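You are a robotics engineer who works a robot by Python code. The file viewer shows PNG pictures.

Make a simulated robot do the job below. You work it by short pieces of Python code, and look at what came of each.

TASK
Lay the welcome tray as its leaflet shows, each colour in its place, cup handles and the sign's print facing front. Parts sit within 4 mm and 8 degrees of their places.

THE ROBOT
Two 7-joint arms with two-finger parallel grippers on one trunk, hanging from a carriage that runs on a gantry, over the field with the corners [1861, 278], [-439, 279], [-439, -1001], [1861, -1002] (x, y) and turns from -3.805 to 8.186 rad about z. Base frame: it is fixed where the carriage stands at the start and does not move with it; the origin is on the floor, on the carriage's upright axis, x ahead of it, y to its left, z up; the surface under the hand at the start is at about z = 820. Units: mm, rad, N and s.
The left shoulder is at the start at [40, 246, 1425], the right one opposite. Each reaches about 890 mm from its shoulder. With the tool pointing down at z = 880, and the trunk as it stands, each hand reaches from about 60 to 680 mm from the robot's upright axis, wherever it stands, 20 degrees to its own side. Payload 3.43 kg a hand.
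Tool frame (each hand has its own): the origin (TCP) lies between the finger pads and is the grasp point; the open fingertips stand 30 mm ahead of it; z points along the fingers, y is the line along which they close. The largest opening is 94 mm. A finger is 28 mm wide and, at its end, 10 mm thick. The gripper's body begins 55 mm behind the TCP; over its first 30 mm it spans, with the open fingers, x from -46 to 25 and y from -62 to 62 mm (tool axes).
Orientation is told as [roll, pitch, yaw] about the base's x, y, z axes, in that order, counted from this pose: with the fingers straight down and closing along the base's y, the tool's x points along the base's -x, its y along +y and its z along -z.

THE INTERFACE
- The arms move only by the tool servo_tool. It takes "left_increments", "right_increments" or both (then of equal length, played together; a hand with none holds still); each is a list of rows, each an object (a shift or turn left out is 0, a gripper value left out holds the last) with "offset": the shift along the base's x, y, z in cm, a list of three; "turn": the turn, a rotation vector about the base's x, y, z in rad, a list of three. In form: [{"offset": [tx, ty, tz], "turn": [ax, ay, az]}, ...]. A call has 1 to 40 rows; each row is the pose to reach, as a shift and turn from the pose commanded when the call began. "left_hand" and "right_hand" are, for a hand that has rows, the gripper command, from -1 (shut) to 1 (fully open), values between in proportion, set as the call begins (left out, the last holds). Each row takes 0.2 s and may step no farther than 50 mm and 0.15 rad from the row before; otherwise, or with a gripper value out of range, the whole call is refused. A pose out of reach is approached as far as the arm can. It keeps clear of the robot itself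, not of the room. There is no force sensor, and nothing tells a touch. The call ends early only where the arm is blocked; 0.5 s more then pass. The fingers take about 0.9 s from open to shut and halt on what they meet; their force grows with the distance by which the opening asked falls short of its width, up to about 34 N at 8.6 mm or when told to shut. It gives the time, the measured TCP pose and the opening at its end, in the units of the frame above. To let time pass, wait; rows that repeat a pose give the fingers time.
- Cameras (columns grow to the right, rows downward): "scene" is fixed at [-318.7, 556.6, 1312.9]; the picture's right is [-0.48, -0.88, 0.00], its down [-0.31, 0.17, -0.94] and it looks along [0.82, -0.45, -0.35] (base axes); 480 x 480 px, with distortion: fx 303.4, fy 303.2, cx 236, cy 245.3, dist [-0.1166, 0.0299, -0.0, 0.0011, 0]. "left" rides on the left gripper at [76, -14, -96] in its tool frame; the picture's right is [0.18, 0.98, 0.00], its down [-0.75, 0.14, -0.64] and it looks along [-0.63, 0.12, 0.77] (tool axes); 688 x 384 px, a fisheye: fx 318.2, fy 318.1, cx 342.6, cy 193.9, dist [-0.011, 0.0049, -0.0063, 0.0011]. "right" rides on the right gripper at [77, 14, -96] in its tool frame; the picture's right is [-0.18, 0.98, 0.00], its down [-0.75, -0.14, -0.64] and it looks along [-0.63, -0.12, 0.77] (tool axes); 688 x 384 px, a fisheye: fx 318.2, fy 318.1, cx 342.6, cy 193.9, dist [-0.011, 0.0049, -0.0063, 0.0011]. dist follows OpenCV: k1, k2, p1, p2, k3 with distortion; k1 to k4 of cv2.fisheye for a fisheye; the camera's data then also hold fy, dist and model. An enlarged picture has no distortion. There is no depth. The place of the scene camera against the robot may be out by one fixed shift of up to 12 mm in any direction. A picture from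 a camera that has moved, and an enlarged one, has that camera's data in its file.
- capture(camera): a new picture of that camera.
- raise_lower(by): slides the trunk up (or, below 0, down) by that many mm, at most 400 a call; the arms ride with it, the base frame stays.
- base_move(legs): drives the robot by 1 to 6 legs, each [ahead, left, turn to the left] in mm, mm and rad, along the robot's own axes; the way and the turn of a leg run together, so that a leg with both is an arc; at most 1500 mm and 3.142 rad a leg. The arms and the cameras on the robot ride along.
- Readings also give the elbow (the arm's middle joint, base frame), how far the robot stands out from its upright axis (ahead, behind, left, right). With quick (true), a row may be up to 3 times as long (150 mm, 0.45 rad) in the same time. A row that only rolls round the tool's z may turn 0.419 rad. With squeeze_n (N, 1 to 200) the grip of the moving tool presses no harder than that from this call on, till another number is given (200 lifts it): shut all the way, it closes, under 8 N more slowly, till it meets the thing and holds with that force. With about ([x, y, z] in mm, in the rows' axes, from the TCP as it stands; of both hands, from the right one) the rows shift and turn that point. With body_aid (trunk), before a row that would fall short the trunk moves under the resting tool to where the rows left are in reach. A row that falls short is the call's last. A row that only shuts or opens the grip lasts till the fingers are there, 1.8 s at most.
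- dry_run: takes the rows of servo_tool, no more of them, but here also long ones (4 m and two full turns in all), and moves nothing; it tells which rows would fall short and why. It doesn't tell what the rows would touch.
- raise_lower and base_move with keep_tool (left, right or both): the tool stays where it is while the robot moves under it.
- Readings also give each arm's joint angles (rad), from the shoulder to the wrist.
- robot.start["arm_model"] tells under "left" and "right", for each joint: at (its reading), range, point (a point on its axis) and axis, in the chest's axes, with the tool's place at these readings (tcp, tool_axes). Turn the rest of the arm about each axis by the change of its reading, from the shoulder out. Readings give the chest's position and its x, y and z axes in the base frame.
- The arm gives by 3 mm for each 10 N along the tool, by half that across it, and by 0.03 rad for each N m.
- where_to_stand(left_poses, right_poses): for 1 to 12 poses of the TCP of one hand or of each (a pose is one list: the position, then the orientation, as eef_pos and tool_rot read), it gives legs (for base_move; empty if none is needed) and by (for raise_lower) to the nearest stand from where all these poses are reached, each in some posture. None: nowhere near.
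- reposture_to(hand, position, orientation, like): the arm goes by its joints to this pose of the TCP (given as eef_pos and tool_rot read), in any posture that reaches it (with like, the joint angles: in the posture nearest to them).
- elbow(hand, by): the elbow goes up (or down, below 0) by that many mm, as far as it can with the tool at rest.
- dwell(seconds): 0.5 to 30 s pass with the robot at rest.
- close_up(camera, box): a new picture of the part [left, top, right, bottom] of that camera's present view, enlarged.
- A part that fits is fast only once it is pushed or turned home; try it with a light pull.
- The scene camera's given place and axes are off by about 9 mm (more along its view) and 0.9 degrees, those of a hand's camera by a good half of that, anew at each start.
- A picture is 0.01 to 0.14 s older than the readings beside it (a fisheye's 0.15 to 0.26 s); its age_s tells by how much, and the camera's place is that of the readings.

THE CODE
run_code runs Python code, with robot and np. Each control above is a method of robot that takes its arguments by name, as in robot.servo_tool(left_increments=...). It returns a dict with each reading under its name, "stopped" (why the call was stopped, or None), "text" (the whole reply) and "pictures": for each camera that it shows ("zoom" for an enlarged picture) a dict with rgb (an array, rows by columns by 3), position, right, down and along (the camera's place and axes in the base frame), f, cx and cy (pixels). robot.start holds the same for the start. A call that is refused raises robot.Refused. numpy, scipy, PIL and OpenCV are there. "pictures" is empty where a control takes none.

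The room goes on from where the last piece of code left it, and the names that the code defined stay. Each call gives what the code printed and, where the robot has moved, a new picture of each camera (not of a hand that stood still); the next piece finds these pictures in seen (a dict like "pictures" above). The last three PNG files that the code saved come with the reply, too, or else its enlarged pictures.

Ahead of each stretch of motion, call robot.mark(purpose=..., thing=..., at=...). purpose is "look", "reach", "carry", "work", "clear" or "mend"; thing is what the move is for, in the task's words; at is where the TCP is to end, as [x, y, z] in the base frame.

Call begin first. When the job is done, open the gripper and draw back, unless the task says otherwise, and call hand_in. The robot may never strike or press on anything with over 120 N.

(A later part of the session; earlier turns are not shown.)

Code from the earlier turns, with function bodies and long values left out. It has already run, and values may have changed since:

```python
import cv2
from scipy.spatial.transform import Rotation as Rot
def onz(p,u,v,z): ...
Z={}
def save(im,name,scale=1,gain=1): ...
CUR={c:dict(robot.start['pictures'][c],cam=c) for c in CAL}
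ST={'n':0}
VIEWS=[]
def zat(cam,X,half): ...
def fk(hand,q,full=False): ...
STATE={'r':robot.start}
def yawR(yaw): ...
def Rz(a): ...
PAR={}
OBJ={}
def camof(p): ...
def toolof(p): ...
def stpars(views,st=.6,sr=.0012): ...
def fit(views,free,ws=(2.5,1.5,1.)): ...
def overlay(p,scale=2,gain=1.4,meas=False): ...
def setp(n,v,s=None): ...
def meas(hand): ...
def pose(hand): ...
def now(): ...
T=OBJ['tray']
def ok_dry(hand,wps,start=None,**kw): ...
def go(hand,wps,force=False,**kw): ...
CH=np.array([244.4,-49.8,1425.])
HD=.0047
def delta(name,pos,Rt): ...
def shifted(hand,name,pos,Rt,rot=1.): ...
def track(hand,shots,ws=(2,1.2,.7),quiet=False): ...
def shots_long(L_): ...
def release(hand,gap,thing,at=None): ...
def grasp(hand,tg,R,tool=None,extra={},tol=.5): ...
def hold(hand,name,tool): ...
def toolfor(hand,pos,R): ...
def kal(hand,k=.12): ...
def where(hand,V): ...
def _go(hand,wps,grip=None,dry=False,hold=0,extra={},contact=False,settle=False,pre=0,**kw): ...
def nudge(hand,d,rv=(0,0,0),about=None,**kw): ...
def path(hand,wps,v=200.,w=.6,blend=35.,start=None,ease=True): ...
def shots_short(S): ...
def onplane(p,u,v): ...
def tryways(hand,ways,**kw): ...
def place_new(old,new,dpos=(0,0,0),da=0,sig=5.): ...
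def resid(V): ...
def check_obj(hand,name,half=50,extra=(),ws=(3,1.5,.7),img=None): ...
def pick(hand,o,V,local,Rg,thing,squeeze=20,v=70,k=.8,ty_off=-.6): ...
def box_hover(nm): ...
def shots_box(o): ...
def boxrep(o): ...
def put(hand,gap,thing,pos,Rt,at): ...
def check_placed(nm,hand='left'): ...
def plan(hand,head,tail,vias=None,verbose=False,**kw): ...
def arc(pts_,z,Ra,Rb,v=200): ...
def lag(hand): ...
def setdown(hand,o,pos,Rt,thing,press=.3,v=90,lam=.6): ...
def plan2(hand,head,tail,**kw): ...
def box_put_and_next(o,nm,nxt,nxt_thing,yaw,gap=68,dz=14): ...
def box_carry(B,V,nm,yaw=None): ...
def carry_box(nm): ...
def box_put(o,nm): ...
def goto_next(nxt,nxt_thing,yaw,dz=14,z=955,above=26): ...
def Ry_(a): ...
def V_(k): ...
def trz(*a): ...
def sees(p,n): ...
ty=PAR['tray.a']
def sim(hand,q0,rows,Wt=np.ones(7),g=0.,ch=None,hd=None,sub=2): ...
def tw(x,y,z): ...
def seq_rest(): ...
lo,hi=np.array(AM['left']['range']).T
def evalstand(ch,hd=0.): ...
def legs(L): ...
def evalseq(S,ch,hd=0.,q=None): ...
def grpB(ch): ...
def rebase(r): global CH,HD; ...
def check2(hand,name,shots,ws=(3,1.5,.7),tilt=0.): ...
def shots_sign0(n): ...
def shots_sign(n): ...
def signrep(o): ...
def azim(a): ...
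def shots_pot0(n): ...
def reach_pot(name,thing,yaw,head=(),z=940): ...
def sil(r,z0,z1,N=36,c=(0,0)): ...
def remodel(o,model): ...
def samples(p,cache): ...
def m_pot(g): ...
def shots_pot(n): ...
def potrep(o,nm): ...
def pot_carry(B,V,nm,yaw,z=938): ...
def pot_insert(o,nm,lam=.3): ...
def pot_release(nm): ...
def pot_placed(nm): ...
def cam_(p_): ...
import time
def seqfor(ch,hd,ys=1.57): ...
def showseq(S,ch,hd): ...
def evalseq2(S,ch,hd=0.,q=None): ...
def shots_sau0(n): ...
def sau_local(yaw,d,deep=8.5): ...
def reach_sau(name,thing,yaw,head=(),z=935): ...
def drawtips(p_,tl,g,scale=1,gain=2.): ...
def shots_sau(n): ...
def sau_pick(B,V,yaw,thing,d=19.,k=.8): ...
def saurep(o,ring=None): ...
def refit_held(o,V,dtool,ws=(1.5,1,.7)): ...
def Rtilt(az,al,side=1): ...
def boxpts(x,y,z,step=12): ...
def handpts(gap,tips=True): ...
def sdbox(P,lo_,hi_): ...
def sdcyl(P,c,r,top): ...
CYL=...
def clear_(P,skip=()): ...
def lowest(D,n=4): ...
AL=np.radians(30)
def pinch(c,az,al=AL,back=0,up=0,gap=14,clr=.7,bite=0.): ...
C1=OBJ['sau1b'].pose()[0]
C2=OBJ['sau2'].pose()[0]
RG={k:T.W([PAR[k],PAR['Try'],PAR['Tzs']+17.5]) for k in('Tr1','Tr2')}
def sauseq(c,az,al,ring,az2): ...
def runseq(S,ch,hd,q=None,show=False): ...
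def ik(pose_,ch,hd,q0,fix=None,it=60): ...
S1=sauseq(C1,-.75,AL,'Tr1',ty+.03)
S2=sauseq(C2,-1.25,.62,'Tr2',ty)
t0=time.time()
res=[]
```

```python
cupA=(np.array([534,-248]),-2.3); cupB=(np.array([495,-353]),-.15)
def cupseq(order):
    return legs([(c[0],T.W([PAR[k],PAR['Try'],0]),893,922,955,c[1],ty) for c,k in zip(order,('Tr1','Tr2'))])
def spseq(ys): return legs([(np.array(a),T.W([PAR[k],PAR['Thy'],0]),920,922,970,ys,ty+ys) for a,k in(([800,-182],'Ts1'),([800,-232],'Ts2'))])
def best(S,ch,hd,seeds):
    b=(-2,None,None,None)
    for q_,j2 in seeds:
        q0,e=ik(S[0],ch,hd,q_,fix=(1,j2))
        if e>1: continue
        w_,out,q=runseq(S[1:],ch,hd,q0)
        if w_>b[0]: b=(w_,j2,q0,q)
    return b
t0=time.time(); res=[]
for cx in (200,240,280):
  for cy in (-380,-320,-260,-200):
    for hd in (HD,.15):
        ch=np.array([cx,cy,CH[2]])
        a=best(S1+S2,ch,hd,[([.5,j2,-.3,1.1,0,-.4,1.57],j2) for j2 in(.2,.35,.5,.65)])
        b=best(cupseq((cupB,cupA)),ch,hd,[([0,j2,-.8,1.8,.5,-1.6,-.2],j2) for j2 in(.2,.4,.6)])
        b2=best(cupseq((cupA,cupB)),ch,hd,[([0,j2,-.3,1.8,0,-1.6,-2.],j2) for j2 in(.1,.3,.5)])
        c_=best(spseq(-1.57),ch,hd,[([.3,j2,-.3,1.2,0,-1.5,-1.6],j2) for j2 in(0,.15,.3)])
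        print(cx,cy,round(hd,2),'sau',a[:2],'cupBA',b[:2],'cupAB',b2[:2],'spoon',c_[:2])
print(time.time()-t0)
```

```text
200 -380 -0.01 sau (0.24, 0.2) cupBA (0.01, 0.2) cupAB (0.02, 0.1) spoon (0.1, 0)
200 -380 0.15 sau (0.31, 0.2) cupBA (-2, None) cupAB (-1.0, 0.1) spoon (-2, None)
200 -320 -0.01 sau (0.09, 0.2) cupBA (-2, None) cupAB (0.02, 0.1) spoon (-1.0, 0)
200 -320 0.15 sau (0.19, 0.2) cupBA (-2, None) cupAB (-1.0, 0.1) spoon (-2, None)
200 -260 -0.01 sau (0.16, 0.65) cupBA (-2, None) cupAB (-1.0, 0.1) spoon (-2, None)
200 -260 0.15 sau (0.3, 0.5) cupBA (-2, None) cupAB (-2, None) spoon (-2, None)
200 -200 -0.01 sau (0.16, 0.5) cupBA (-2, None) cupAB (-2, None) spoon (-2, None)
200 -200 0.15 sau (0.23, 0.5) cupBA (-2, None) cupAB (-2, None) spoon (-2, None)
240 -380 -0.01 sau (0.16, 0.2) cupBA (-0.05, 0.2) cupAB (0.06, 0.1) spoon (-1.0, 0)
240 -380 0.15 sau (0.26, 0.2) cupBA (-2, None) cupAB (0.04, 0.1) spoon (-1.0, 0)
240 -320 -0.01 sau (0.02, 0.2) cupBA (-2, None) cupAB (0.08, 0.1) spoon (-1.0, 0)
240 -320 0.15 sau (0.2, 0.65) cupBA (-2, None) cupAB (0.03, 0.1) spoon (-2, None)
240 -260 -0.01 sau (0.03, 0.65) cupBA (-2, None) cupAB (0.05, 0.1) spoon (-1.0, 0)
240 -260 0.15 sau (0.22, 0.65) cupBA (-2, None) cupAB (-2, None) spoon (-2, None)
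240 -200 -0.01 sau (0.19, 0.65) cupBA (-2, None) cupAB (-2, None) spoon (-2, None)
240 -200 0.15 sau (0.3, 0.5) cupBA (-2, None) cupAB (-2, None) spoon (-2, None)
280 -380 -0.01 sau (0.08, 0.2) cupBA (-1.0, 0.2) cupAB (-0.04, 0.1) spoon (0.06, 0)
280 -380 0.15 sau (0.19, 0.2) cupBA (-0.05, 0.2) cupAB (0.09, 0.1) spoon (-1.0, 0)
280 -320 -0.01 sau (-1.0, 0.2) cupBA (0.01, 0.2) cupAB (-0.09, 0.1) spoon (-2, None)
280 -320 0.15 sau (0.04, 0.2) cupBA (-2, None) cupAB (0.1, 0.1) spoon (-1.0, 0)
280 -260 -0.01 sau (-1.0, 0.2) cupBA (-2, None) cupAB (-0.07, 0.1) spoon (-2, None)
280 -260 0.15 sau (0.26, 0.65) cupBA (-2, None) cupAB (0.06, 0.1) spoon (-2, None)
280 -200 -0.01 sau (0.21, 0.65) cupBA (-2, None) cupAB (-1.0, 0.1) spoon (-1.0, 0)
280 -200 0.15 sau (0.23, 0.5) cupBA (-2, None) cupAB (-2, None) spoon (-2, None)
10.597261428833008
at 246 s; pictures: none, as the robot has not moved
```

```python
def jpath(qa,qb,ch,hd,pa,pb,n=8,lift=25,ease=(1,1,1,1,1,1,1)):
    "orientations of a joint-space blend, positions on a raised line"
    Rb=Rz(hd); W=[]
    for s in np.arange(1,n+1)/n:
        q=qa+(qb-qa)*s**np.array(ease,float); R=Rb@fk('left',q)[1]; W.append((pa+(pb-pa)*s+[0,0,lift*np.sin(np.pi*s)],R))
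    return W
def follow(wps,ch,hd,q,gap=14,skip=(),**kw):
    Rb=Rz(hd); x,R=fk('left',q); st=(Rb@x+ch,Rb@R); rows=path('left',wps,start=st,**kw); s=sim('left',q,rows,hd=hd,sub=2); D={}
    HP=handpts(gap)
    for r_,qq in zip(rows,s):
        x,R,ps,_=fk('left',qq[:7],True); P=(HP@R.T+x)@Rb.T+ch
        fa=(ps[3]+np.linspace(0,1,8)[:,None]*(ps[4]-ps[3]))@Rb.T+ch
        for k,v in clear_(P,skip).items(): D[k]=min(D.get(k,1e9),v)
        for k,v in clear_(fa,skip).items(): D[k]=min(D.get(k,1e9),v-55)
    return rows,s,D
chN=np.array([235,-385,CH[2]]); hdN=.08
q_up=sim('left',STATE['r']['left_joint angles'],path('left',[(pose('left')[0]+[0,0,65],None)]))[-1,:7]
x,R=fk('left',q_up); pa=Rz(hdN)@x+chN; print(np.round(pa))
for j2 in(.1,.2,.35):
  qb,e=ik(S1[0],chN,hdN,[.5,j2,-.3,1.1,0,-.4,1.57],fix=(1,j2))
  for ea in((1,)*7,(1,1,1,1,1,.6,1),(1,1,1,1,1,.6,1.5)):
    W=jpath(q_up,qb,chN,hdN,pa,S1[0][0],ease=ea)
    rows,s,D=follow(W,chN,hdN,q_up,w=.7,blend=20); w_,out,q=runseq(S1[1:]+S2,chN,hdN,s[-1,:7])
    print(j2,ea,len(rows),np.round(s[-1],2),'minj2 %.2f'%s[:,1].min(),lowest(D,3),w_,out)
```

```text
[642. -69. 930.]
0.1 (1, 1, 1, 1, 1, 1, 1) 17 [ 0.06 -0.28  0.9   1.39 -1.42 -0.75  1.11  0.  ] minj2 -0.40 [('holders', 45.9), ('sau1', 52.4), ('mat', 64.9)] -1.0 ['0:j2 -0.10', '1:j2 -0.17', '2:j1 -1.00', '3:j5 0.02', '4:j5 0.14', '6:j5 0.05', '7:j1 -1.00', '8:j2 0.11', '9:j2 0.05', '10:j5 0.06', '11:j5 0.10', '12:j4 -0.02', '13:j4 -0.11', '14:j1 -1.00']
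0.1 (1, 1, 1, 1, 1, 0.6, 1) 19 [ 0.02 -0.25  0.82  1.4  -1.38 -0.69  1.14  0.  ] minj2 -0.40 [('holders', 44.7), ('sau1', 52.4), ('mat', 64.9)] -1.0 ['0:j2 -0.07', '1:j2 -0.13', '2:j2 -0.01', '3:j5 0.04', '4:j5 0.15', '6:j5 0.07', '7:j1 -1.00', '8:j2 0.11', '9:j2 0.05', '10:j5 0.06', '11:j5 0.10', '12:j4 -0.02', '13:j4 -0.11', '14:j1 -1.00']
0.1 (1, 1, 1, 1, 1, 0.6, 1.5) 21 [ 0.04 -0.26  0.85  1.39 -1.4  -0.72  1.13  0.  ] minj2 -0.38 [('holders', 44.7), ('sau1', 52.4), ('mat', 64.9)] -1.0 ['0:j2 -0.08', '1:j2 -0.15', '2:j2 -0.15', '3:j5 0.02', '4:j5 0.14', '6:j5 0.05', '7:j1 -1.00', '8:j2 0.11', '9:j2 0.05', '10:j5 0.06', '11:j5 0.10', '12:j4 -0.02', '13:j4 -0.11', '14:j1 -1.00']
0.2 (1, 1, 1, 1, 1, 1, 1) 18 [ 0.04 -0.27  0.86  1.39 -1.4  -0.72  1.13  0.  ] minj2 -0.40 [('holders', 45.5), ('sau1', 52.4), ('mat', 64.9)] -1.0 ['0:j2 -0.09', '1:j2 -0.15', '2:j2 -0.15', '3:j5 0.02', '4:j5 0.14', '6:j5 0.05', '7:j1 -1.00', '8:j2 0.11', '9:j2 0.05', '10:j5 0.06', '11:j5 0.10', '12:j4 -0.02', '13:j4 -0.11', '14:j1 -1.00']
0.2 (1, 1, 1, 1, 1, 0.6, 1) 20 [-0.04 -0.18  0.69  1.42 -1.32 -0.59  1.2   0.  ] minj2 -0.32 [('holders', 44.5), ('sau1', 52.4), ('mat', 64.9)] -1.0 ['0:j2 0.03', '1:j2 0.07', '2:j2 0.06', '3:j5 0.13', '6:j5 0.13', '7:j1 -1.00', '8:j2 0.11', '9:j2 0.05', '10:j5 0.06', '11:j5 0.10', '12:j4 -0.02', '13:j4 -0.11', '14:j1 -1.00']
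0.2 (1, 1, 1, 1, 1, 0.6, 1.5) 21 [-0.05 -0.16  0.65  1.42 -1.3  -0.57  1.22  0.  ] minj2 -0.23 [('holders', 44.6), ('sau1', 52.4), ('mat', 64.9)] -1.0 ['0:j2 0.15', '1:j2 0.09', '2:j2 0.08', '6:j5 0.15', '7:j5 0.00', '8:j2 0.11', '9:j2 0.05', '10:j5 0.06', '11:j5 0.11', '12:j4 -0.02', '13:j4 -0.11', '14:j1 -1.00']
0.35 (1, 1, 1, 1, 1, 1, 1) 19 [ 0.02 -0.24  0.81  1.4  -1.38 -0.68  1.15  0.  ] minj2 -0.40 [('holders', 45.2), ('sau1', 52.4), ('mat', 64.9)] -1.0 ['0:j2 -0.06', '1:j2 -0.12', '2:j2 -0.00', '3:j5 0.05', '6:j5 0.07', '7:j1 -1.00', '8:j2 0.11', '9:j2 0.05', '10:j5 0.06', '11:j5 0.10', '12:j4 -0.02', '13:j4 -0.11', '14:j1 -1.00']
0.35 (1, 1, 1, 1, 1, 0.6, 1) 21 [-0.12 -0.04  0.47  1.45 -1.18 -0.43  1.32  0.  ] minj2 -0.16 [('holders', 44.4), ('sau1', 52.4), ('cup1', 59.6)] 0.1 ['7:j5 0.13', '13:j4 0.10']
0.35 (1, 1, 1, 1, 1, 0.6, 1.5) 22 [-0.13 -0.    0.41  1.46 -1.15 -0.39  1.35  0.  ] minj2 -0.03 [('holders', 44.4), ('sau1', 52.4), ('cup1', 61.5)] 0.16 []
at 246 s; pictures: none, as the robot has not moved
```

```python
for j2 in(.35,.5,.65):
  qb,e=ik(S1[0],chN,hdN,[.5,j2,-.3,1.1,0,-.4,1.57],fix=(1,j2))
  for ea in((1,1,1,1,1,.6,1.5),(1,1,1,1,1,.5,2),(1,1,1,1,1.5,.6,2),(1,1,1,1,.6,.6,2)):
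    W=jpath(q_up,qb,chN,hdN,pa,S1[0][0],ease=ea,n=10)
    rows,s,D=follow(W,chN,hdN,q_up,w=.7,blend=20); w_,out,q=runseq(S1[1:]+S2,chN,hdN,s[-1,:7])
    print(j2,ea[4:],len(rows),np.round(s[-1],2),'minj2 %.2f'%s[:,1].min(),lowest(D,2),w_,out)
```

```text
0.35 (1, 0.6, 1.5) 22 [-0.14  0.01  0.4   1.46 -1.14 -0.37  1.36  0.  ] minj2 -0.01 [('holders', 44.3), ('sau1', 52.4)] 0.17 []
0.35 (1, 0.5, 2) 25 [-0.18  0.14  0.23  1.49 -1.01 -0.26  1.47  0.  ] minj2 0.06 [('holders', 43.9), ('sau1', 52.4)] 0.28 []
0.35 (1.5, 0.6, 2) 24 [-0.2   0.37 -0.05  1.53 -0.78 -0.09  1.66  0.  ] minj2 0.07 [('holders', 44.1), ('cup1', 49.0)] 0.1 ['10:j1 0.10', '11:j1 0.14']
0.35 (0.6, 0.6, 2) 25 [ 0.05 -0.28  0.88  1.39 -1.41 -0.74  1.12  0.  ] minj2 -0.31 [('holders', 43.8), ('sau1', 52.4)] -1.0 ['0:j2 -0.10', '1:j2 -0.16', '2:j1 -1.00', '3:j5 0.02', '4:j5 0.14', '6:j5 0.05', '7:j1 -1.00', '8:j2 0.11', '9:j2 0.05', '10:j5 0.06', '11:j5 0.10', '12:j4 -0.02', '13:j4 -0.11', '14:j1 -1.00']
0.5 (1, 0.6, 1.5) 23 [-0.18  0.16  0.21  1.49 -1.   -0.24  1.48  0.  ] minj2 0.06 [('holders', 44.1), ('sau1', 52.4)] 0.27 []
0.5 (1, 0.5, 2) 26 [-0.2   0.28  0.07  1.52 -0.88 -0.15  1.58  0.  ] minj2 0.06 [('holders', 43.8), ('sau1', 52.4)] 0.17 []
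0.5 (1.5, 0.6, 2) 25 [-0.18  0.5  -0.2   1.55 -0.64 -0.02  1.77  0.  ] minj2 0.07 [('holders', 44.0), ('cup1', 46.1)] 0.02 ['10:j1 0.02', '11:j1 0.06']
0.5 (0.6, 0.6, 2) 26 [-0.06 -0.14  0.62  1.43 -1.28 -0.54  1.24  0.  ] minj2 -0.14 [('holders', 43.8), ('sau1', 52.4)] -1.0 ['1:j2 0.11', '2:j2 0.09', '7:j5 0.02', '8:j2 0.12', '9:j2 0.07', '10:j5 0.08', '11:j5 0.12', '12:j4 0.01', '13:j4 -0.08', '14:j1 -1.00']
0.65 (1, 0.6, 1.5) 25 [-0.2   0.29  0.06  1.52 -0.87 -0.15  1.58  0.  ] minj2 0.06 [('holders', 44.0), ('cup1', 51.9)] 0.16 []
0.65 (1, 0.5, 2) 27 [-0.2   0.38 -0.06  1.54 -0.77 -0.09  1.67  0.  ] minj2 0.06 [('holders', 43.8), ('sau1', 52.4)] 0.09 ['10:j1 0.09', '11:j1 0.13']
0.65 (1.5, 0.6, 2) 27 [-0.16  0.57 -0.3   1.57 -0.55  0.01  1.84  0.  ] minj2 0.07 [('holders', 43.9), ('cup1', 45.2)] -1.0 ['10:j1 -1.00', '11:j1 0.03']
0.65 (0.6, 0.6, 2) 27 [-0.14  0.01  0.4   1.46 -1.14 -0.38  1.36  0.  ] minj2 0.01 [('holders', 43.8), ('sau1', 52.4)] 0.17 []
at 246 s; pictures: none, as the robot has not moved
```

```python
p,R=pose('left'); pg,Rg=pinch(C1,-.75)
robot.mark(purpose='mend',thing='first saucer',at=list(map(float,pg)))
go('left',[(p+[0,0,65],None,120)])
d=Rz(HD).T@(chN-CH); r=robot.base_move(legs=[[float(d[0])-2,float(d[1])-2,float(hdN-HD)]]); print(r['stopped']); rebase(r)
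qn=np.array(STATE['r']['left_joint angles']); pa=pose('left')[0]
qb,e=ik(S1[0],CH,HD,[.5,.5,-.3,1.1,0,-.4,1.57],fix=(1,.5))
W=[w_+(200,) for w_ in jpath(qn,qb,CH,HD,pa,pinch(C1,-.75,back=25,up=55)[0],ease=(1,1,1,1,1,.6,1.5),n=10)]+[pinch(C1,-.75,back=25,up=6)+(70,)]
rows,s,D=follow(W,CH,HD,qn,w=.7,blend=20); w_,out,q=runseq(S1[1:]+S2,CH,HD,s[-1,:7]); print(len(rows),np.round(s[-1],2),lowest(D,4),w_,out)
_,_,D=follow(W[:5],CH,HD,qn,gap=94,w=.7,blend=20); print(lowest(D,3))
print(ok_dry('left',W,w=.7,blend=20))
```

```text
t 247.7 left meas [ 686.2 -197.7  930.6] [-0.0026 -0.0015 -0.5022] aim [ 685.7 -197.6  930.9] gap 93.9 q [ 0.04  0.05 -0.08  1.6   0.7  -1.66 -1.12]
None
chest [ 229.3 -386.5 1463.7] 0.08048387225742847
t 249.5 left meas [636.2 -70.6 930.6] [-0.0027 -0.0016 -0.4142] aim [636.2 -70.6 930.6] gap 93.9 q [ 0.04  0.05 -0.08  1.6   0.7  -1.66 -1.12]
27 [-0.09  0.15  0.2   1.21 -0.96 -0.16  1.3   0.  ] [('mat', 5.9), ('sau1', 14.0), ('holders', 23.2), ('cup1', 42.9)] 0.27 []
[('holders', 45.4), ('mat', 57.6), ('sau1', 65.6)]
(True, 'every row is in reach')
at 250 s; pictures: scene, right, left
```

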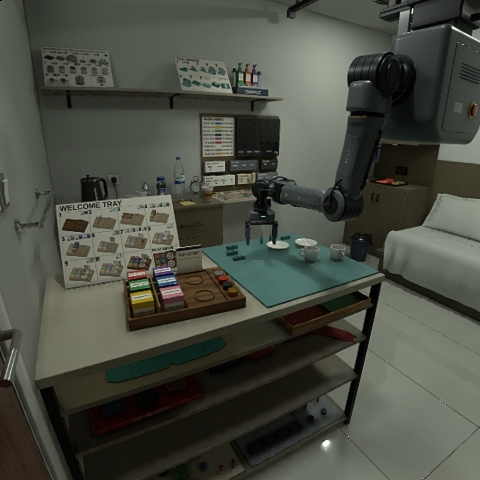

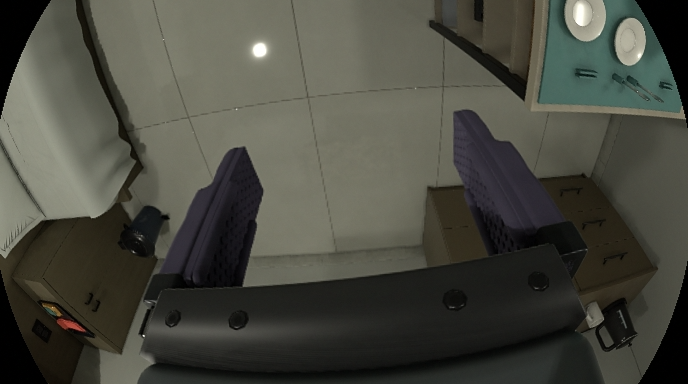

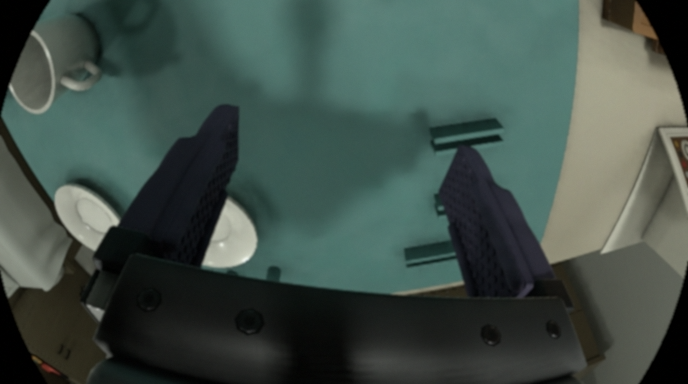

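```python
cl=camof(dict(CUR['left'],cam='left',st=ST['n']))
H_=[onz(cl,u[0],u[1],850) for u in [(432,140),(433,151),(502,127),(502,140),(406,260)]]; print(np.round(H_))
assert min(h[0] for h in H_)>655 and min(h[1] for h in H_)>-80
Z['L172cup1']=zat('left',[[540,-240,860]],50)
robot.mark(purpose='reach',thing='first saucer',at=list(map(float,pg)))
go('left',W,grip=14,settle=True,w=.7,blend=20)
```

```text
[[669. -25. 850.]
 [677. -25. 850.]
 [668.  22. 850.]
 [677.  23. 850.]
 [782. -52. 850.]]
t 256.4 left meas [ 650.3 -155.3  862.4] [-1.0504  0.0005  0.8232] aim [ 651.9 -154.5  862.8] gap 13.6 q [-0.09  0.15  0.19  1.21 -0.95 -0.15  1.3 ]
at 256 s; pictures: scene, left, 1287_zoom.png
```

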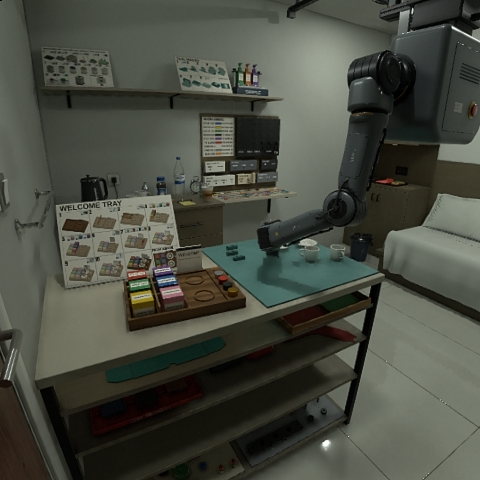

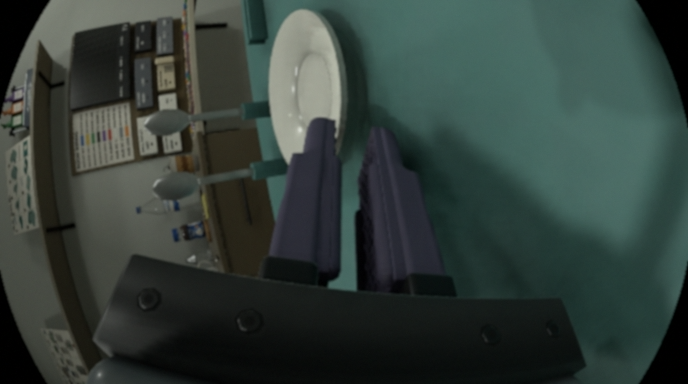

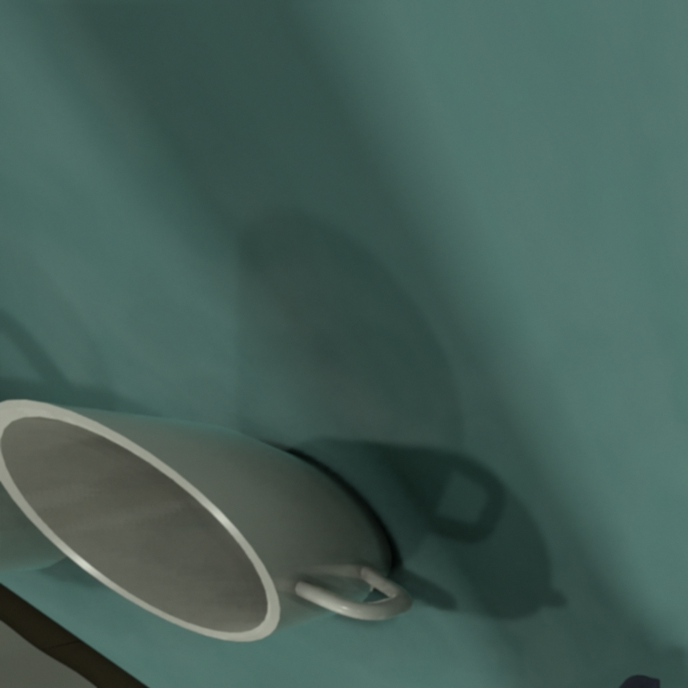

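```python
n=OBJ['sau1b']
Z['L174sp1']=zat('left',[[800,-182,830],[800,-182,940]],15); Z['L174sp2']=zat('left',[[800,-232,830],[800,-232,940]],15)
a=zat('left',[n.W([0,0,-5])],55); b=zat('left',[pg+Rg@[0,0,25]],26)
V=now(); print(fit(V,stpars(V),ws=(6,3,1.5,.7))); resid(V); where('left',V)
tl=toolof(a); g=STATE['r']['left_finger_gap']
save(np.hstack([overlay(a,1,1.8),drawtips(b,tl,g,gain=2.5)]),'a.png')
save(np.hstack([Z['L174sp1']['rgb'],Z['L174sp2']['rgb']]),'b.png',1,2)
def tipsrep(tl,g,c):
    for nm,y in(('upper in',-g/2-.4),('lower in',g/2-.4),('lower out',g/2+9.6)):
        X=tl[0]+tl[1]@[0,y,30]; print(nm,'r %.2f h %.2f'%(np.hypot(*(X-c)[:2]),X[2]-c[2]+17.5),'side %.2f'%((X-c)@tl[1][:,0]))
tipsrep(tl,g,n.pose()[0])
```

```text
(353, 0.024)
{'sau1b': (353, 0.02)}
seen-aim [-2.06 -0.84 -0.72] [-0.0021 -0.0015  0.0027]
upper in r 61.48 h 26.62 side 1.90
lower in r 68.25 h 14.82 side 1.90
lower out r 73.22 h 6.15 side 1.90
at 256 s; pictures: a.png, b.png
```

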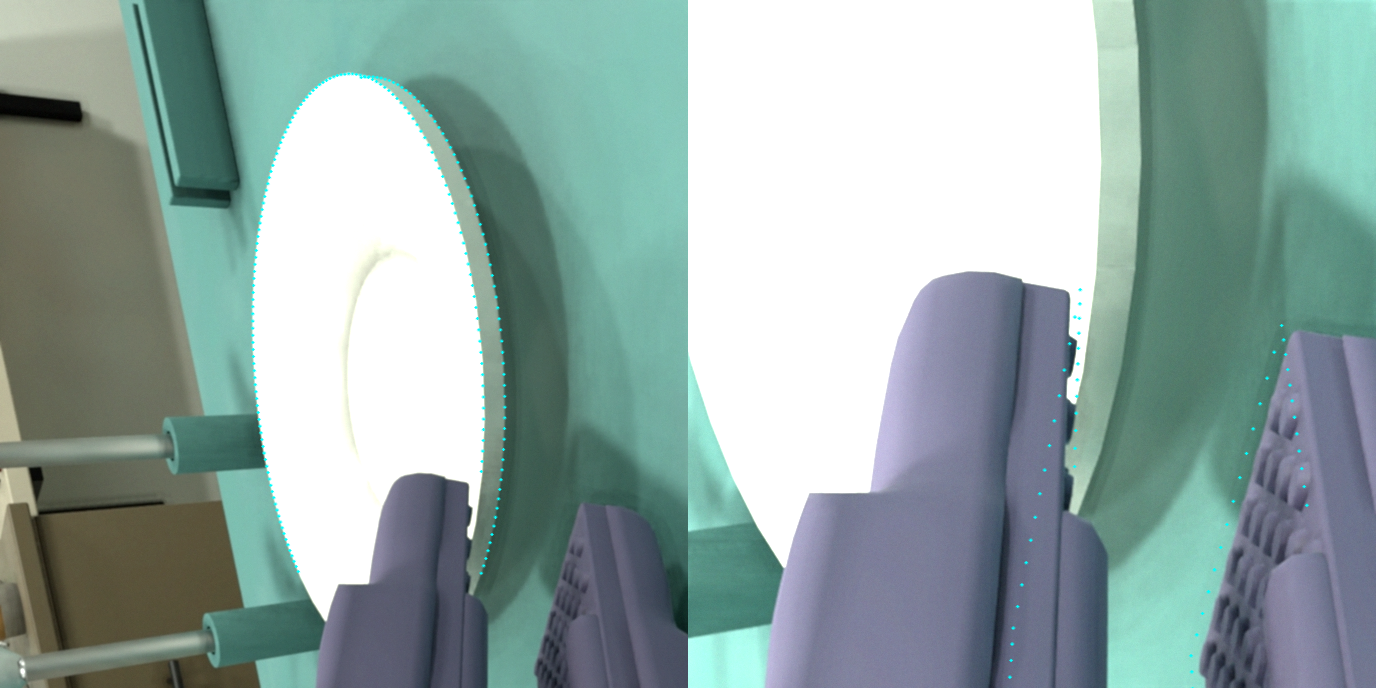

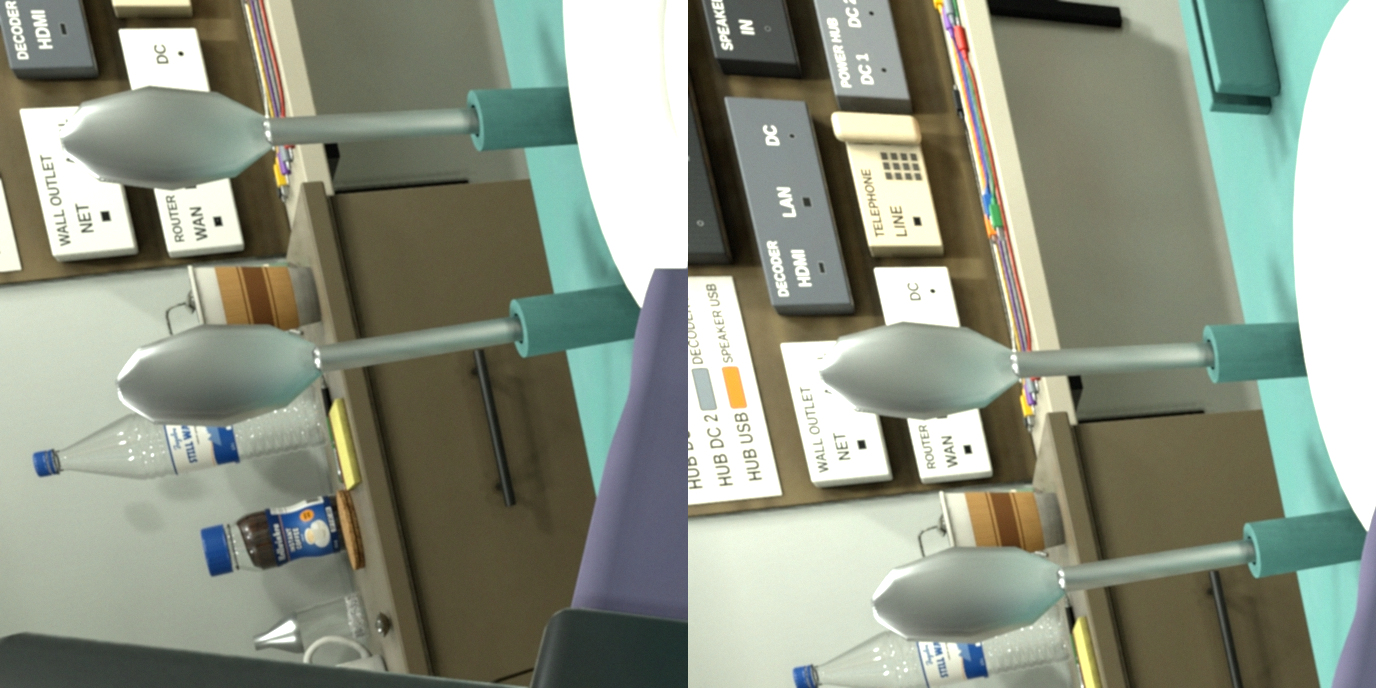

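```python
def slide_in(n,V,az,al,thing,clr=.7):
    g=STATE['r']['left_finger_gap']; tl=toolof([p for p in V if p['cam']=='left'][0]); p,R=pose('left'); c=n.pose()[0]
    tg,Rg=pinch(c,az,al,gap=g,clr=clr); e=(tl[0]-p)*.85; mid=pinch(c,az,al,gap=g,clr=clr,back=12,up=.5)[0]
    robot.mark(purpose='reach',thing=thing,at=list(map(float,tg)))
    go('left',[(mid-e,None,35),(tg-e,None,25)],blend=10,contact=True,settle=True)
def side_look(name,new=True):
    n=place_new(name,name.split('^')[0]+'^%d'%ST['n'],sig=1.) if new else OBJ[name]; n.pp=n.pp[:2] if new else n.pp
    pt,Rt_=meas('left'); a=zat('left',[n.W([0,0,-5])],55); b=zat('left',[pt+Rt_@[0,0,25]],26); zat('scene',[n.W([0,0,0])],65)
    V=now(); print(fit(V,stpars(V)+(n.pp if new else []),ws=(3,1.5,.7)),np.round(n.pose()[0],2)); resid(V); where('left',V)
    tl=toolof(a); g=STATE['r']['left_finger_gap']; tipsrep(tl,g,n.pose()[0])
    save(np.hstack([overlay(a,1,1.5),drawtips(b,tl,g,gain=1.8)]),'a.png'); return n,V
slide_in(n,V,-.75,AL,'first saucer')
n2,V=side_look('sau1b')
```

```text
t 258.8 left meas [ 669.1 -169.6  857.4] [-1.0469  0.0009  0.8216] aim [ 672.2 -170.8  857.3] gap 13.6 q [-0.04  0.13  0.16  1.15 -0.92 -0.16  1.28]
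(147, 0.232) [ 719.96 -215.58  844.31]
{'sau1b^177': (147, 0.23)}
seen-aim [-3.02  0.52  0.65] [-0.0001  0.0008  0.0003]
upper in r 38.64 h 22.40 side 1.13
lower in r 45.44 h 10.63 side 1.13
lower out r 50.44 h 1.97 side 1.13
at 259 s; pictures: scene, left, a.png
```

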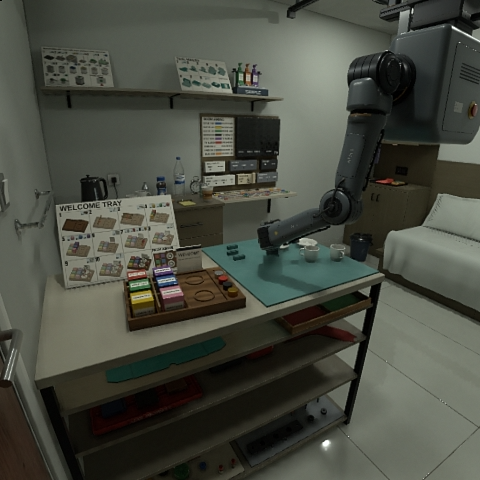

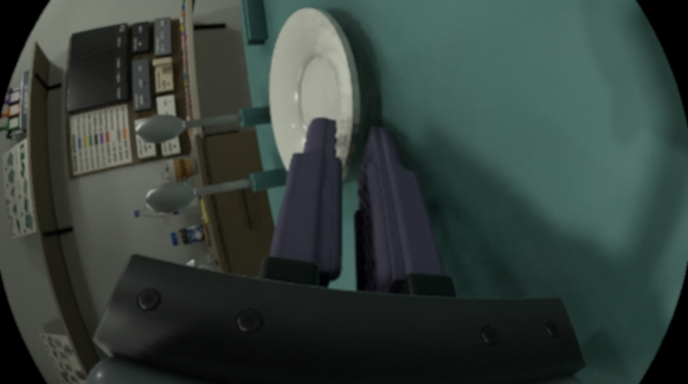

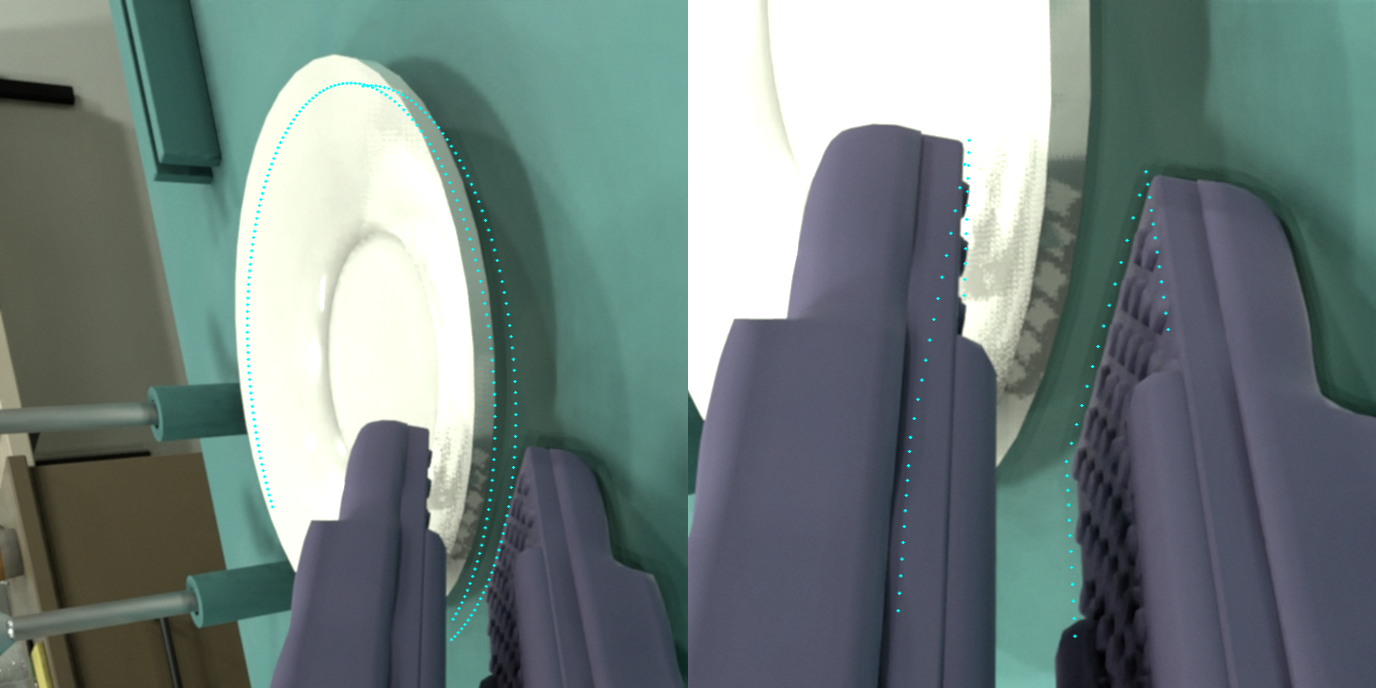

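```python
V=now(); d=np.array([np.cos(-.75),np.sin(-.75)])
for k in stpars(V): PAR[k]=0.
for k,v in zip('xy',C1[:2]+8*d): setp(n2.name+'.'+k,v,6.)
print(fit(V,stpars(V)+n2.pp,ws=(10,6,3,1.5,.7)),np.round(n2.pose()[0],2),np.round(n2.pose()[0]-C1,2)); resid(V); where('left',V)
a,b=[p for p in V if p['cam']=='left'][:2]; tl=toolof(a); g=STATE['r']['left_finger_gap']; tipsrep(tl,g,n2.pose()[0])
save(np.hstack([overlay(a,1,1.2),overlay(b,1,1.2)]),'a.png')
r=robot.capture(camera='right'); pr=dict(r['pictures']['right']); pr['cam']='right'; CUR['right']=pr
z1=zat('right',[n2.W([0,0,0])],70); z2=zat('scene',[pg+[0,0,-20]],45)
save(np.hstack([z1['rgb'],cv2.resize(z2['rgb'],(688,688))]),'b.png',1,1.3)
```

```text
(341, 0.037) [ 721.41 -220.17  844.31] [ 3.52 -4.62  0.  ]
{'sau1b^177': (341, 0.04)}
seen-aim [-3.59  1.21 -0.4 ] [0.0001 0.0015 0.0007]
upper in r 43.72 h 21.33 side -1.47
lower in r 50.52 h 9.56 side -1.47
lower out r 55.53 h 0.90 side -1.47
at 259 s; pictures: a.png, b.png
```

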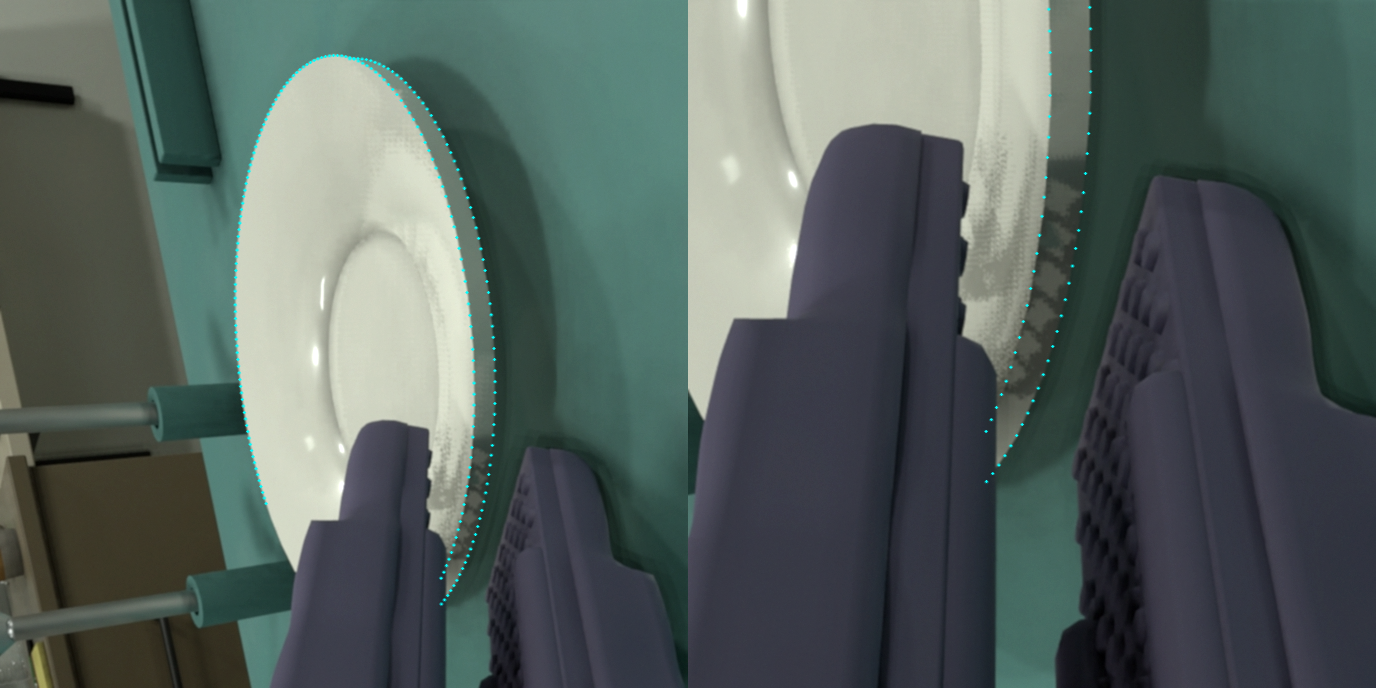

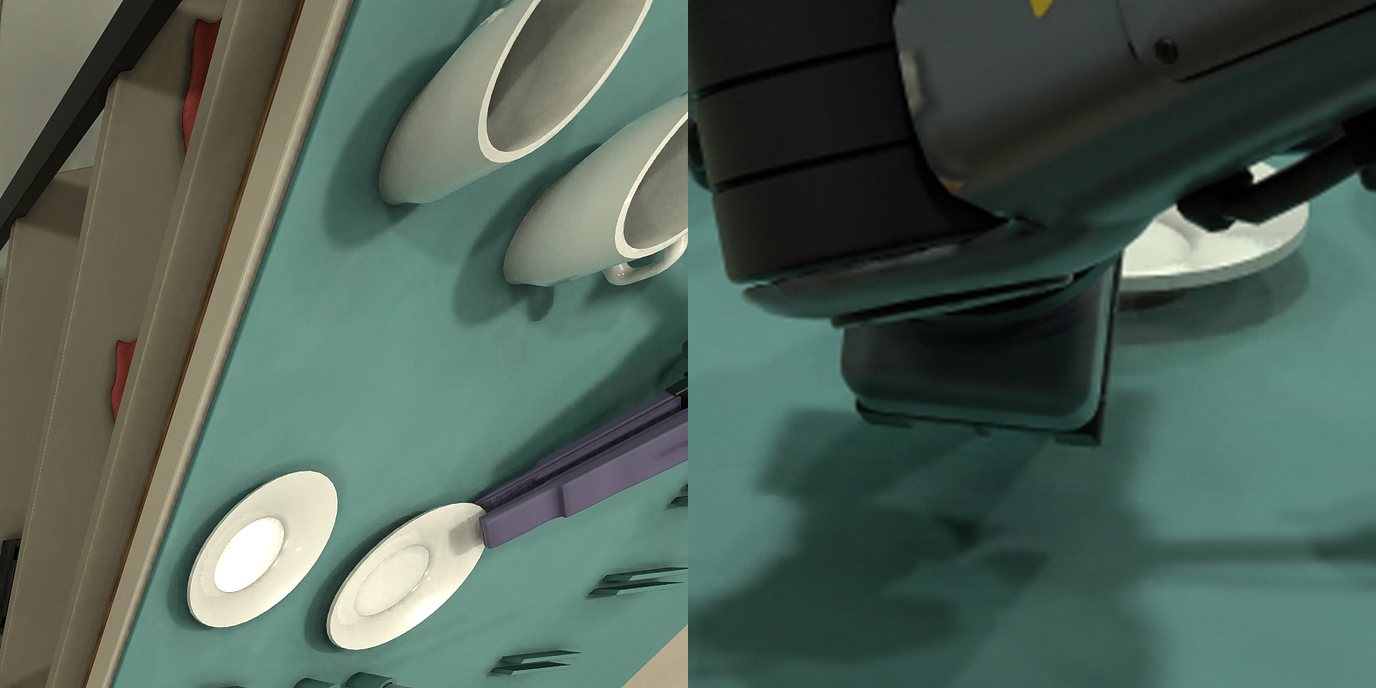

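```python
o7=OBJ['sau1^163~167']; V7=[p for p in VIEWS if p['st']==167]; print(len(V7),[p['cam'] for p in V7],o7.t0,o7.t1)
tl7=toolof([p for p in V7 if p['cam']=='left'][0]); o5=OBJ['sau1^163~165']; tl5=toolof([p for p in VIEWS if p['st']==165 and p['cam']=='left'][0])
best_=None
for th in (.15,.2,.25):
    Rs=Rot.from_rotvec(tl7[1][:,1]*th).as_matrix()
    if (Rs@(-tl7[1][:,0]))[2]>0: Rs=Rs.T
    piv=tl7[0]+tl7[1]@[-14,-.4,25]; c0=tl7[0]+tl7[1]@[-36,-.4,22]; c1=piv+Rs@(c0-piv)
    rv=Rot.from_matrix(Rs).as_euler('xyz')
    for k,v in zip('xyz',c1): setp(o7.name+'.'+k,v,5.)
    setp(o7.name+'.a',0,1e-4); setp(o7.name+'.r',rv[0],.2); setp(o7.name+'.p',rv[1],.2)
    for k in stpars(V7): PAR[k]=0.
    r=fit(V7[:4],stpars(V7)+o7.pp,ws=(6,4,2,1,.7)); c,R=o7.pose(); tl=toolof([p for p in V7 if p['cam']=='left'][0])
    ax=tl[1].T@R[:,2]; far=-tl[1][:,0]-R[:,2]*(R[:,2]@-tl[1][:,0]); far/=np.linalg.norm(far)
    print(th,r,'centre in hand',np.round(tl[1].T@(c-tl[0]),2),'axis',np.round(ax,3),'far foot edge z %.2f'%(c+far*27.5-R[:,2]*17.5)[2],'far rim top z %.2f'%(c+far*50)[2])
save(np.hstack([overlay(V7[0],1,1.2),overlay(V7[3],688/480,1.2)[:688,:688]]),'a.png')
print('level',np.round(tl5[1].T@(o5.pose()[0]-tl5[0]),2))
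```

```text
6 ['left', 'left', 'left', 'scene', 'scene', 'scene'] 167 167
0.15 (711, 0.046) centre in hand [-36.52  -0.24  26.02] axis [-0.176 -0.003 -0.984] far foot edge z 827.65 far rim top z 840.91
0.2 (711, 0.046) centre in hand [-36.53  -0.24  26.03] axis [-0.176 -0.003 -0.984] far foot edge z 827.65 far rim top z 840.91
0.25 (711, 0.047) centre in hand [-36.53  -0.24  26.03] axis [-0.176 -0.003 -0.984] far foot edge z 827.65 far rim top z 840.90
level [-35.21  -0.34  22.08]
at 259 s; pictures: a.png
```

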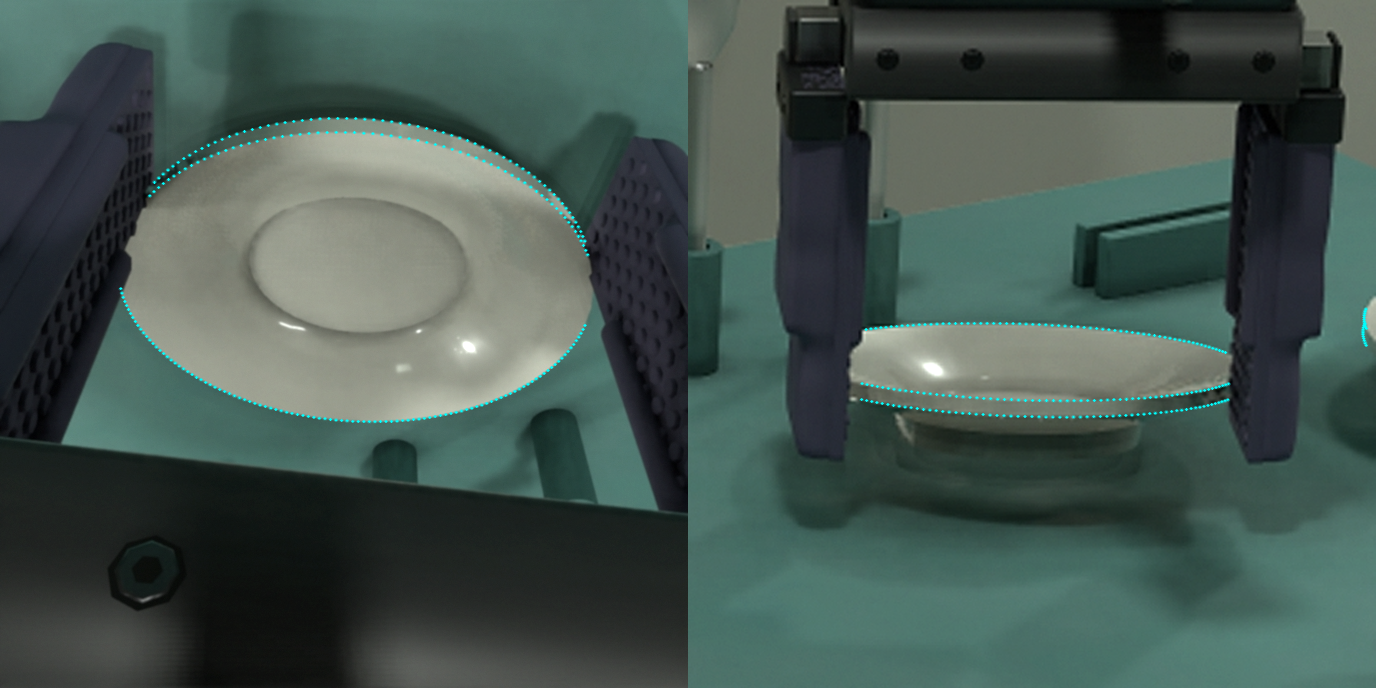

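```python
C1=n2.pose()[0]; CYL['sau1']=(C1[:2],50,844.5)
def vp(c,yaw,up=0,rm=35.,h=8.):
    "vertical pinch: the +y finger outside, TCP rm from the axis, tips h above the ground"
    R=yawR(yaw); return c+R[:,1]*(rm+.4)+[0,0,h-17.5+30+up],R
def vseq(c,y0,ring,y1):
    via=T.W([min(PAR[ring],35),-215,11.4])
    return [vp(c,y0,70),vp(c,y0),vp(c,y0,70),vp(via,y1,50),vp(RG[ring],y1,50),vp(RG[ring],y1),vp(RG[ring],y1,50)]
qn=np.array(STATE['r']['left_joint angles']); p,R=pose('left'); d3=np.array([np.cos(-.75),np.sin(-.75),0])
pa=p-12*d3+[0,0,30]; qa=sim('left',qn,path('left',[(pa,None)]))[-1,:7]
for y0 in (.8,.3,-.2,-.6):
  for j2 in (.15,.35):
    qb,e=ik(vp(C1,y0,45),CH,HD,[.2,j2,-.3,1.5,.6,-1.5,y0-.6],fix=(1,j2))
    W=jpath(qa,qb,CH,HD,pa,vp(C1,y0,45)[0],n=8,lift=10)
    rows,s,D=follow(W,CH,HD,qa,gap=40,w=.7,blend=20)
    o_=[]
    for y1,y2 in((ty+.6,-.3),(ty+.6,.3),(ty,-.6)):
        w_,out,q=runseq(vseq(C1,y0,'Tr1',y1)[1:],CH,HD,s[-1,:7]); w2,o2,q=runseq(vseq(C2,y2,'Tr2',y1),CH,HD,q); o_.append((w_,w2,o2[:2]))
    print(y0,j2,round(e,1),len(rows),np.round(s[-1],2),lowest(D,1),o_)
```

```text
0.8 0.15 0.0 11 [ 0.42  0.14 -0.31  1.14 -1.32 -1.32  2.26  0.  ] [('sau1', 19.8)] [(-1.0, -1.0, ['0:j1 -1.00', '1:j2 0.13']), (-1.0, -1.0, ['0:j2 0.01', '1:j2 0.13']), (-1.0, -1.0, ['0:j5 0.00', '1:j2 0.11'])]
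0.8 0.35 0.0 12 [ 0.44  0.16 -0.37  1.13 -1.34 -1.27  2.32  0.  ] [('sau1', 17.9)] [(-1.0, -1.0, ['0:j1 -1.00', '1:j2 0.13']), (-1.0, -1.0, ['0:j5 0.01', '1:j2 0.13']), (-1.0, -1.0, ['0:j5 0.00', '1:j2 0.11'])]
0.3 0.15 0.0 11 [ 0.5   0.18 -0.41  1.07 -1.31 -1.21  1.8   0.  ] [('sau1', 19.8)] [(-1.0, -1.0, ['0:j1 -1.00', '1:j2 0.13']), (-1.0, -1.0, ['0:j2 0.01', '1:j2 0.13']), (-1.0, -1.0, ['0:j1 -1.00', '2:j5 0.08'])]
0.3 0.35 0.0 12 [ 0.52  0.21 -0.48  1.06 -1.32 -1.16  1.86  0.  ] [('sau1', 17.3)] [(-1.0, -1.0, ['0:j1 -1.00', '2:j5 0.06']), (-1.0, -1.0, ['0:j1 -1.00', '2:j5 0.00']), (-1.0, -1.0, ['0:j1 -1.00', '2:j5 0.08'])]
-0.2 0.15 0.0 13 [ 0.59  0.21 -0.54  0.98 -1.27 -1.1   1.33  0.  ] [('sau1', 18.4)] [(-1.0, -1.0, ['0:j1 -1.00', '2:j5 0.06']), (-1.0, -1.0, ['0:j1 -1.00', '2:j5 0.00']), (-1.0, -1.0, ['0:j1 -1.00', '2:j5 0.08'])]
-0.2 0.35 0.0 14 [ 0.62  0.23 -0.62  0.97 -1.29 -1.03  1.39  0.  ] [('sau1', 14.8)] [(-1.0, -1.0, ['0:j1 -1.00', '2:j5 0.06']), (-1.0, -1.0, ['0:j1 -1.00', '2:j5 0.01']), (-1.0, -1.0, ['0:j1 -1.00', '2:j5 0.08'])]
-0.6 0.15 0.0 15 [ 0.67  0.21 -0.65  0.9  -1.25 -1.01  0.96  0.  ] [('sau1', 16.3)] [(-1.0, -1.0, ['0:j1 -1.00', '2:j5 0.06']), (-1.0, -1.0, ['0:j1 -1.00', '2:j5 0.00']), (-1.0, -1.0, ['0:j1 -1.00', '2:j5 0.08'])]
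-0.6 0.35 6.6 16 [ 0.68  0.25 -0.73  0.93 -1.24 -0.93  1.01  0.  ] [('sau1', 13.1)] [(-1.0, -1.0, ['0:j1 -1.00', '2:j5 0.06']), (-1.0, -1.0, ['0:j1 -1.00', '2:j5 0.01']), (-1.0, -1.0, ['0:j1 -1.00', '2:j5 0.08'])]
at 259 s; pictures: none, as the robot has not moved
```

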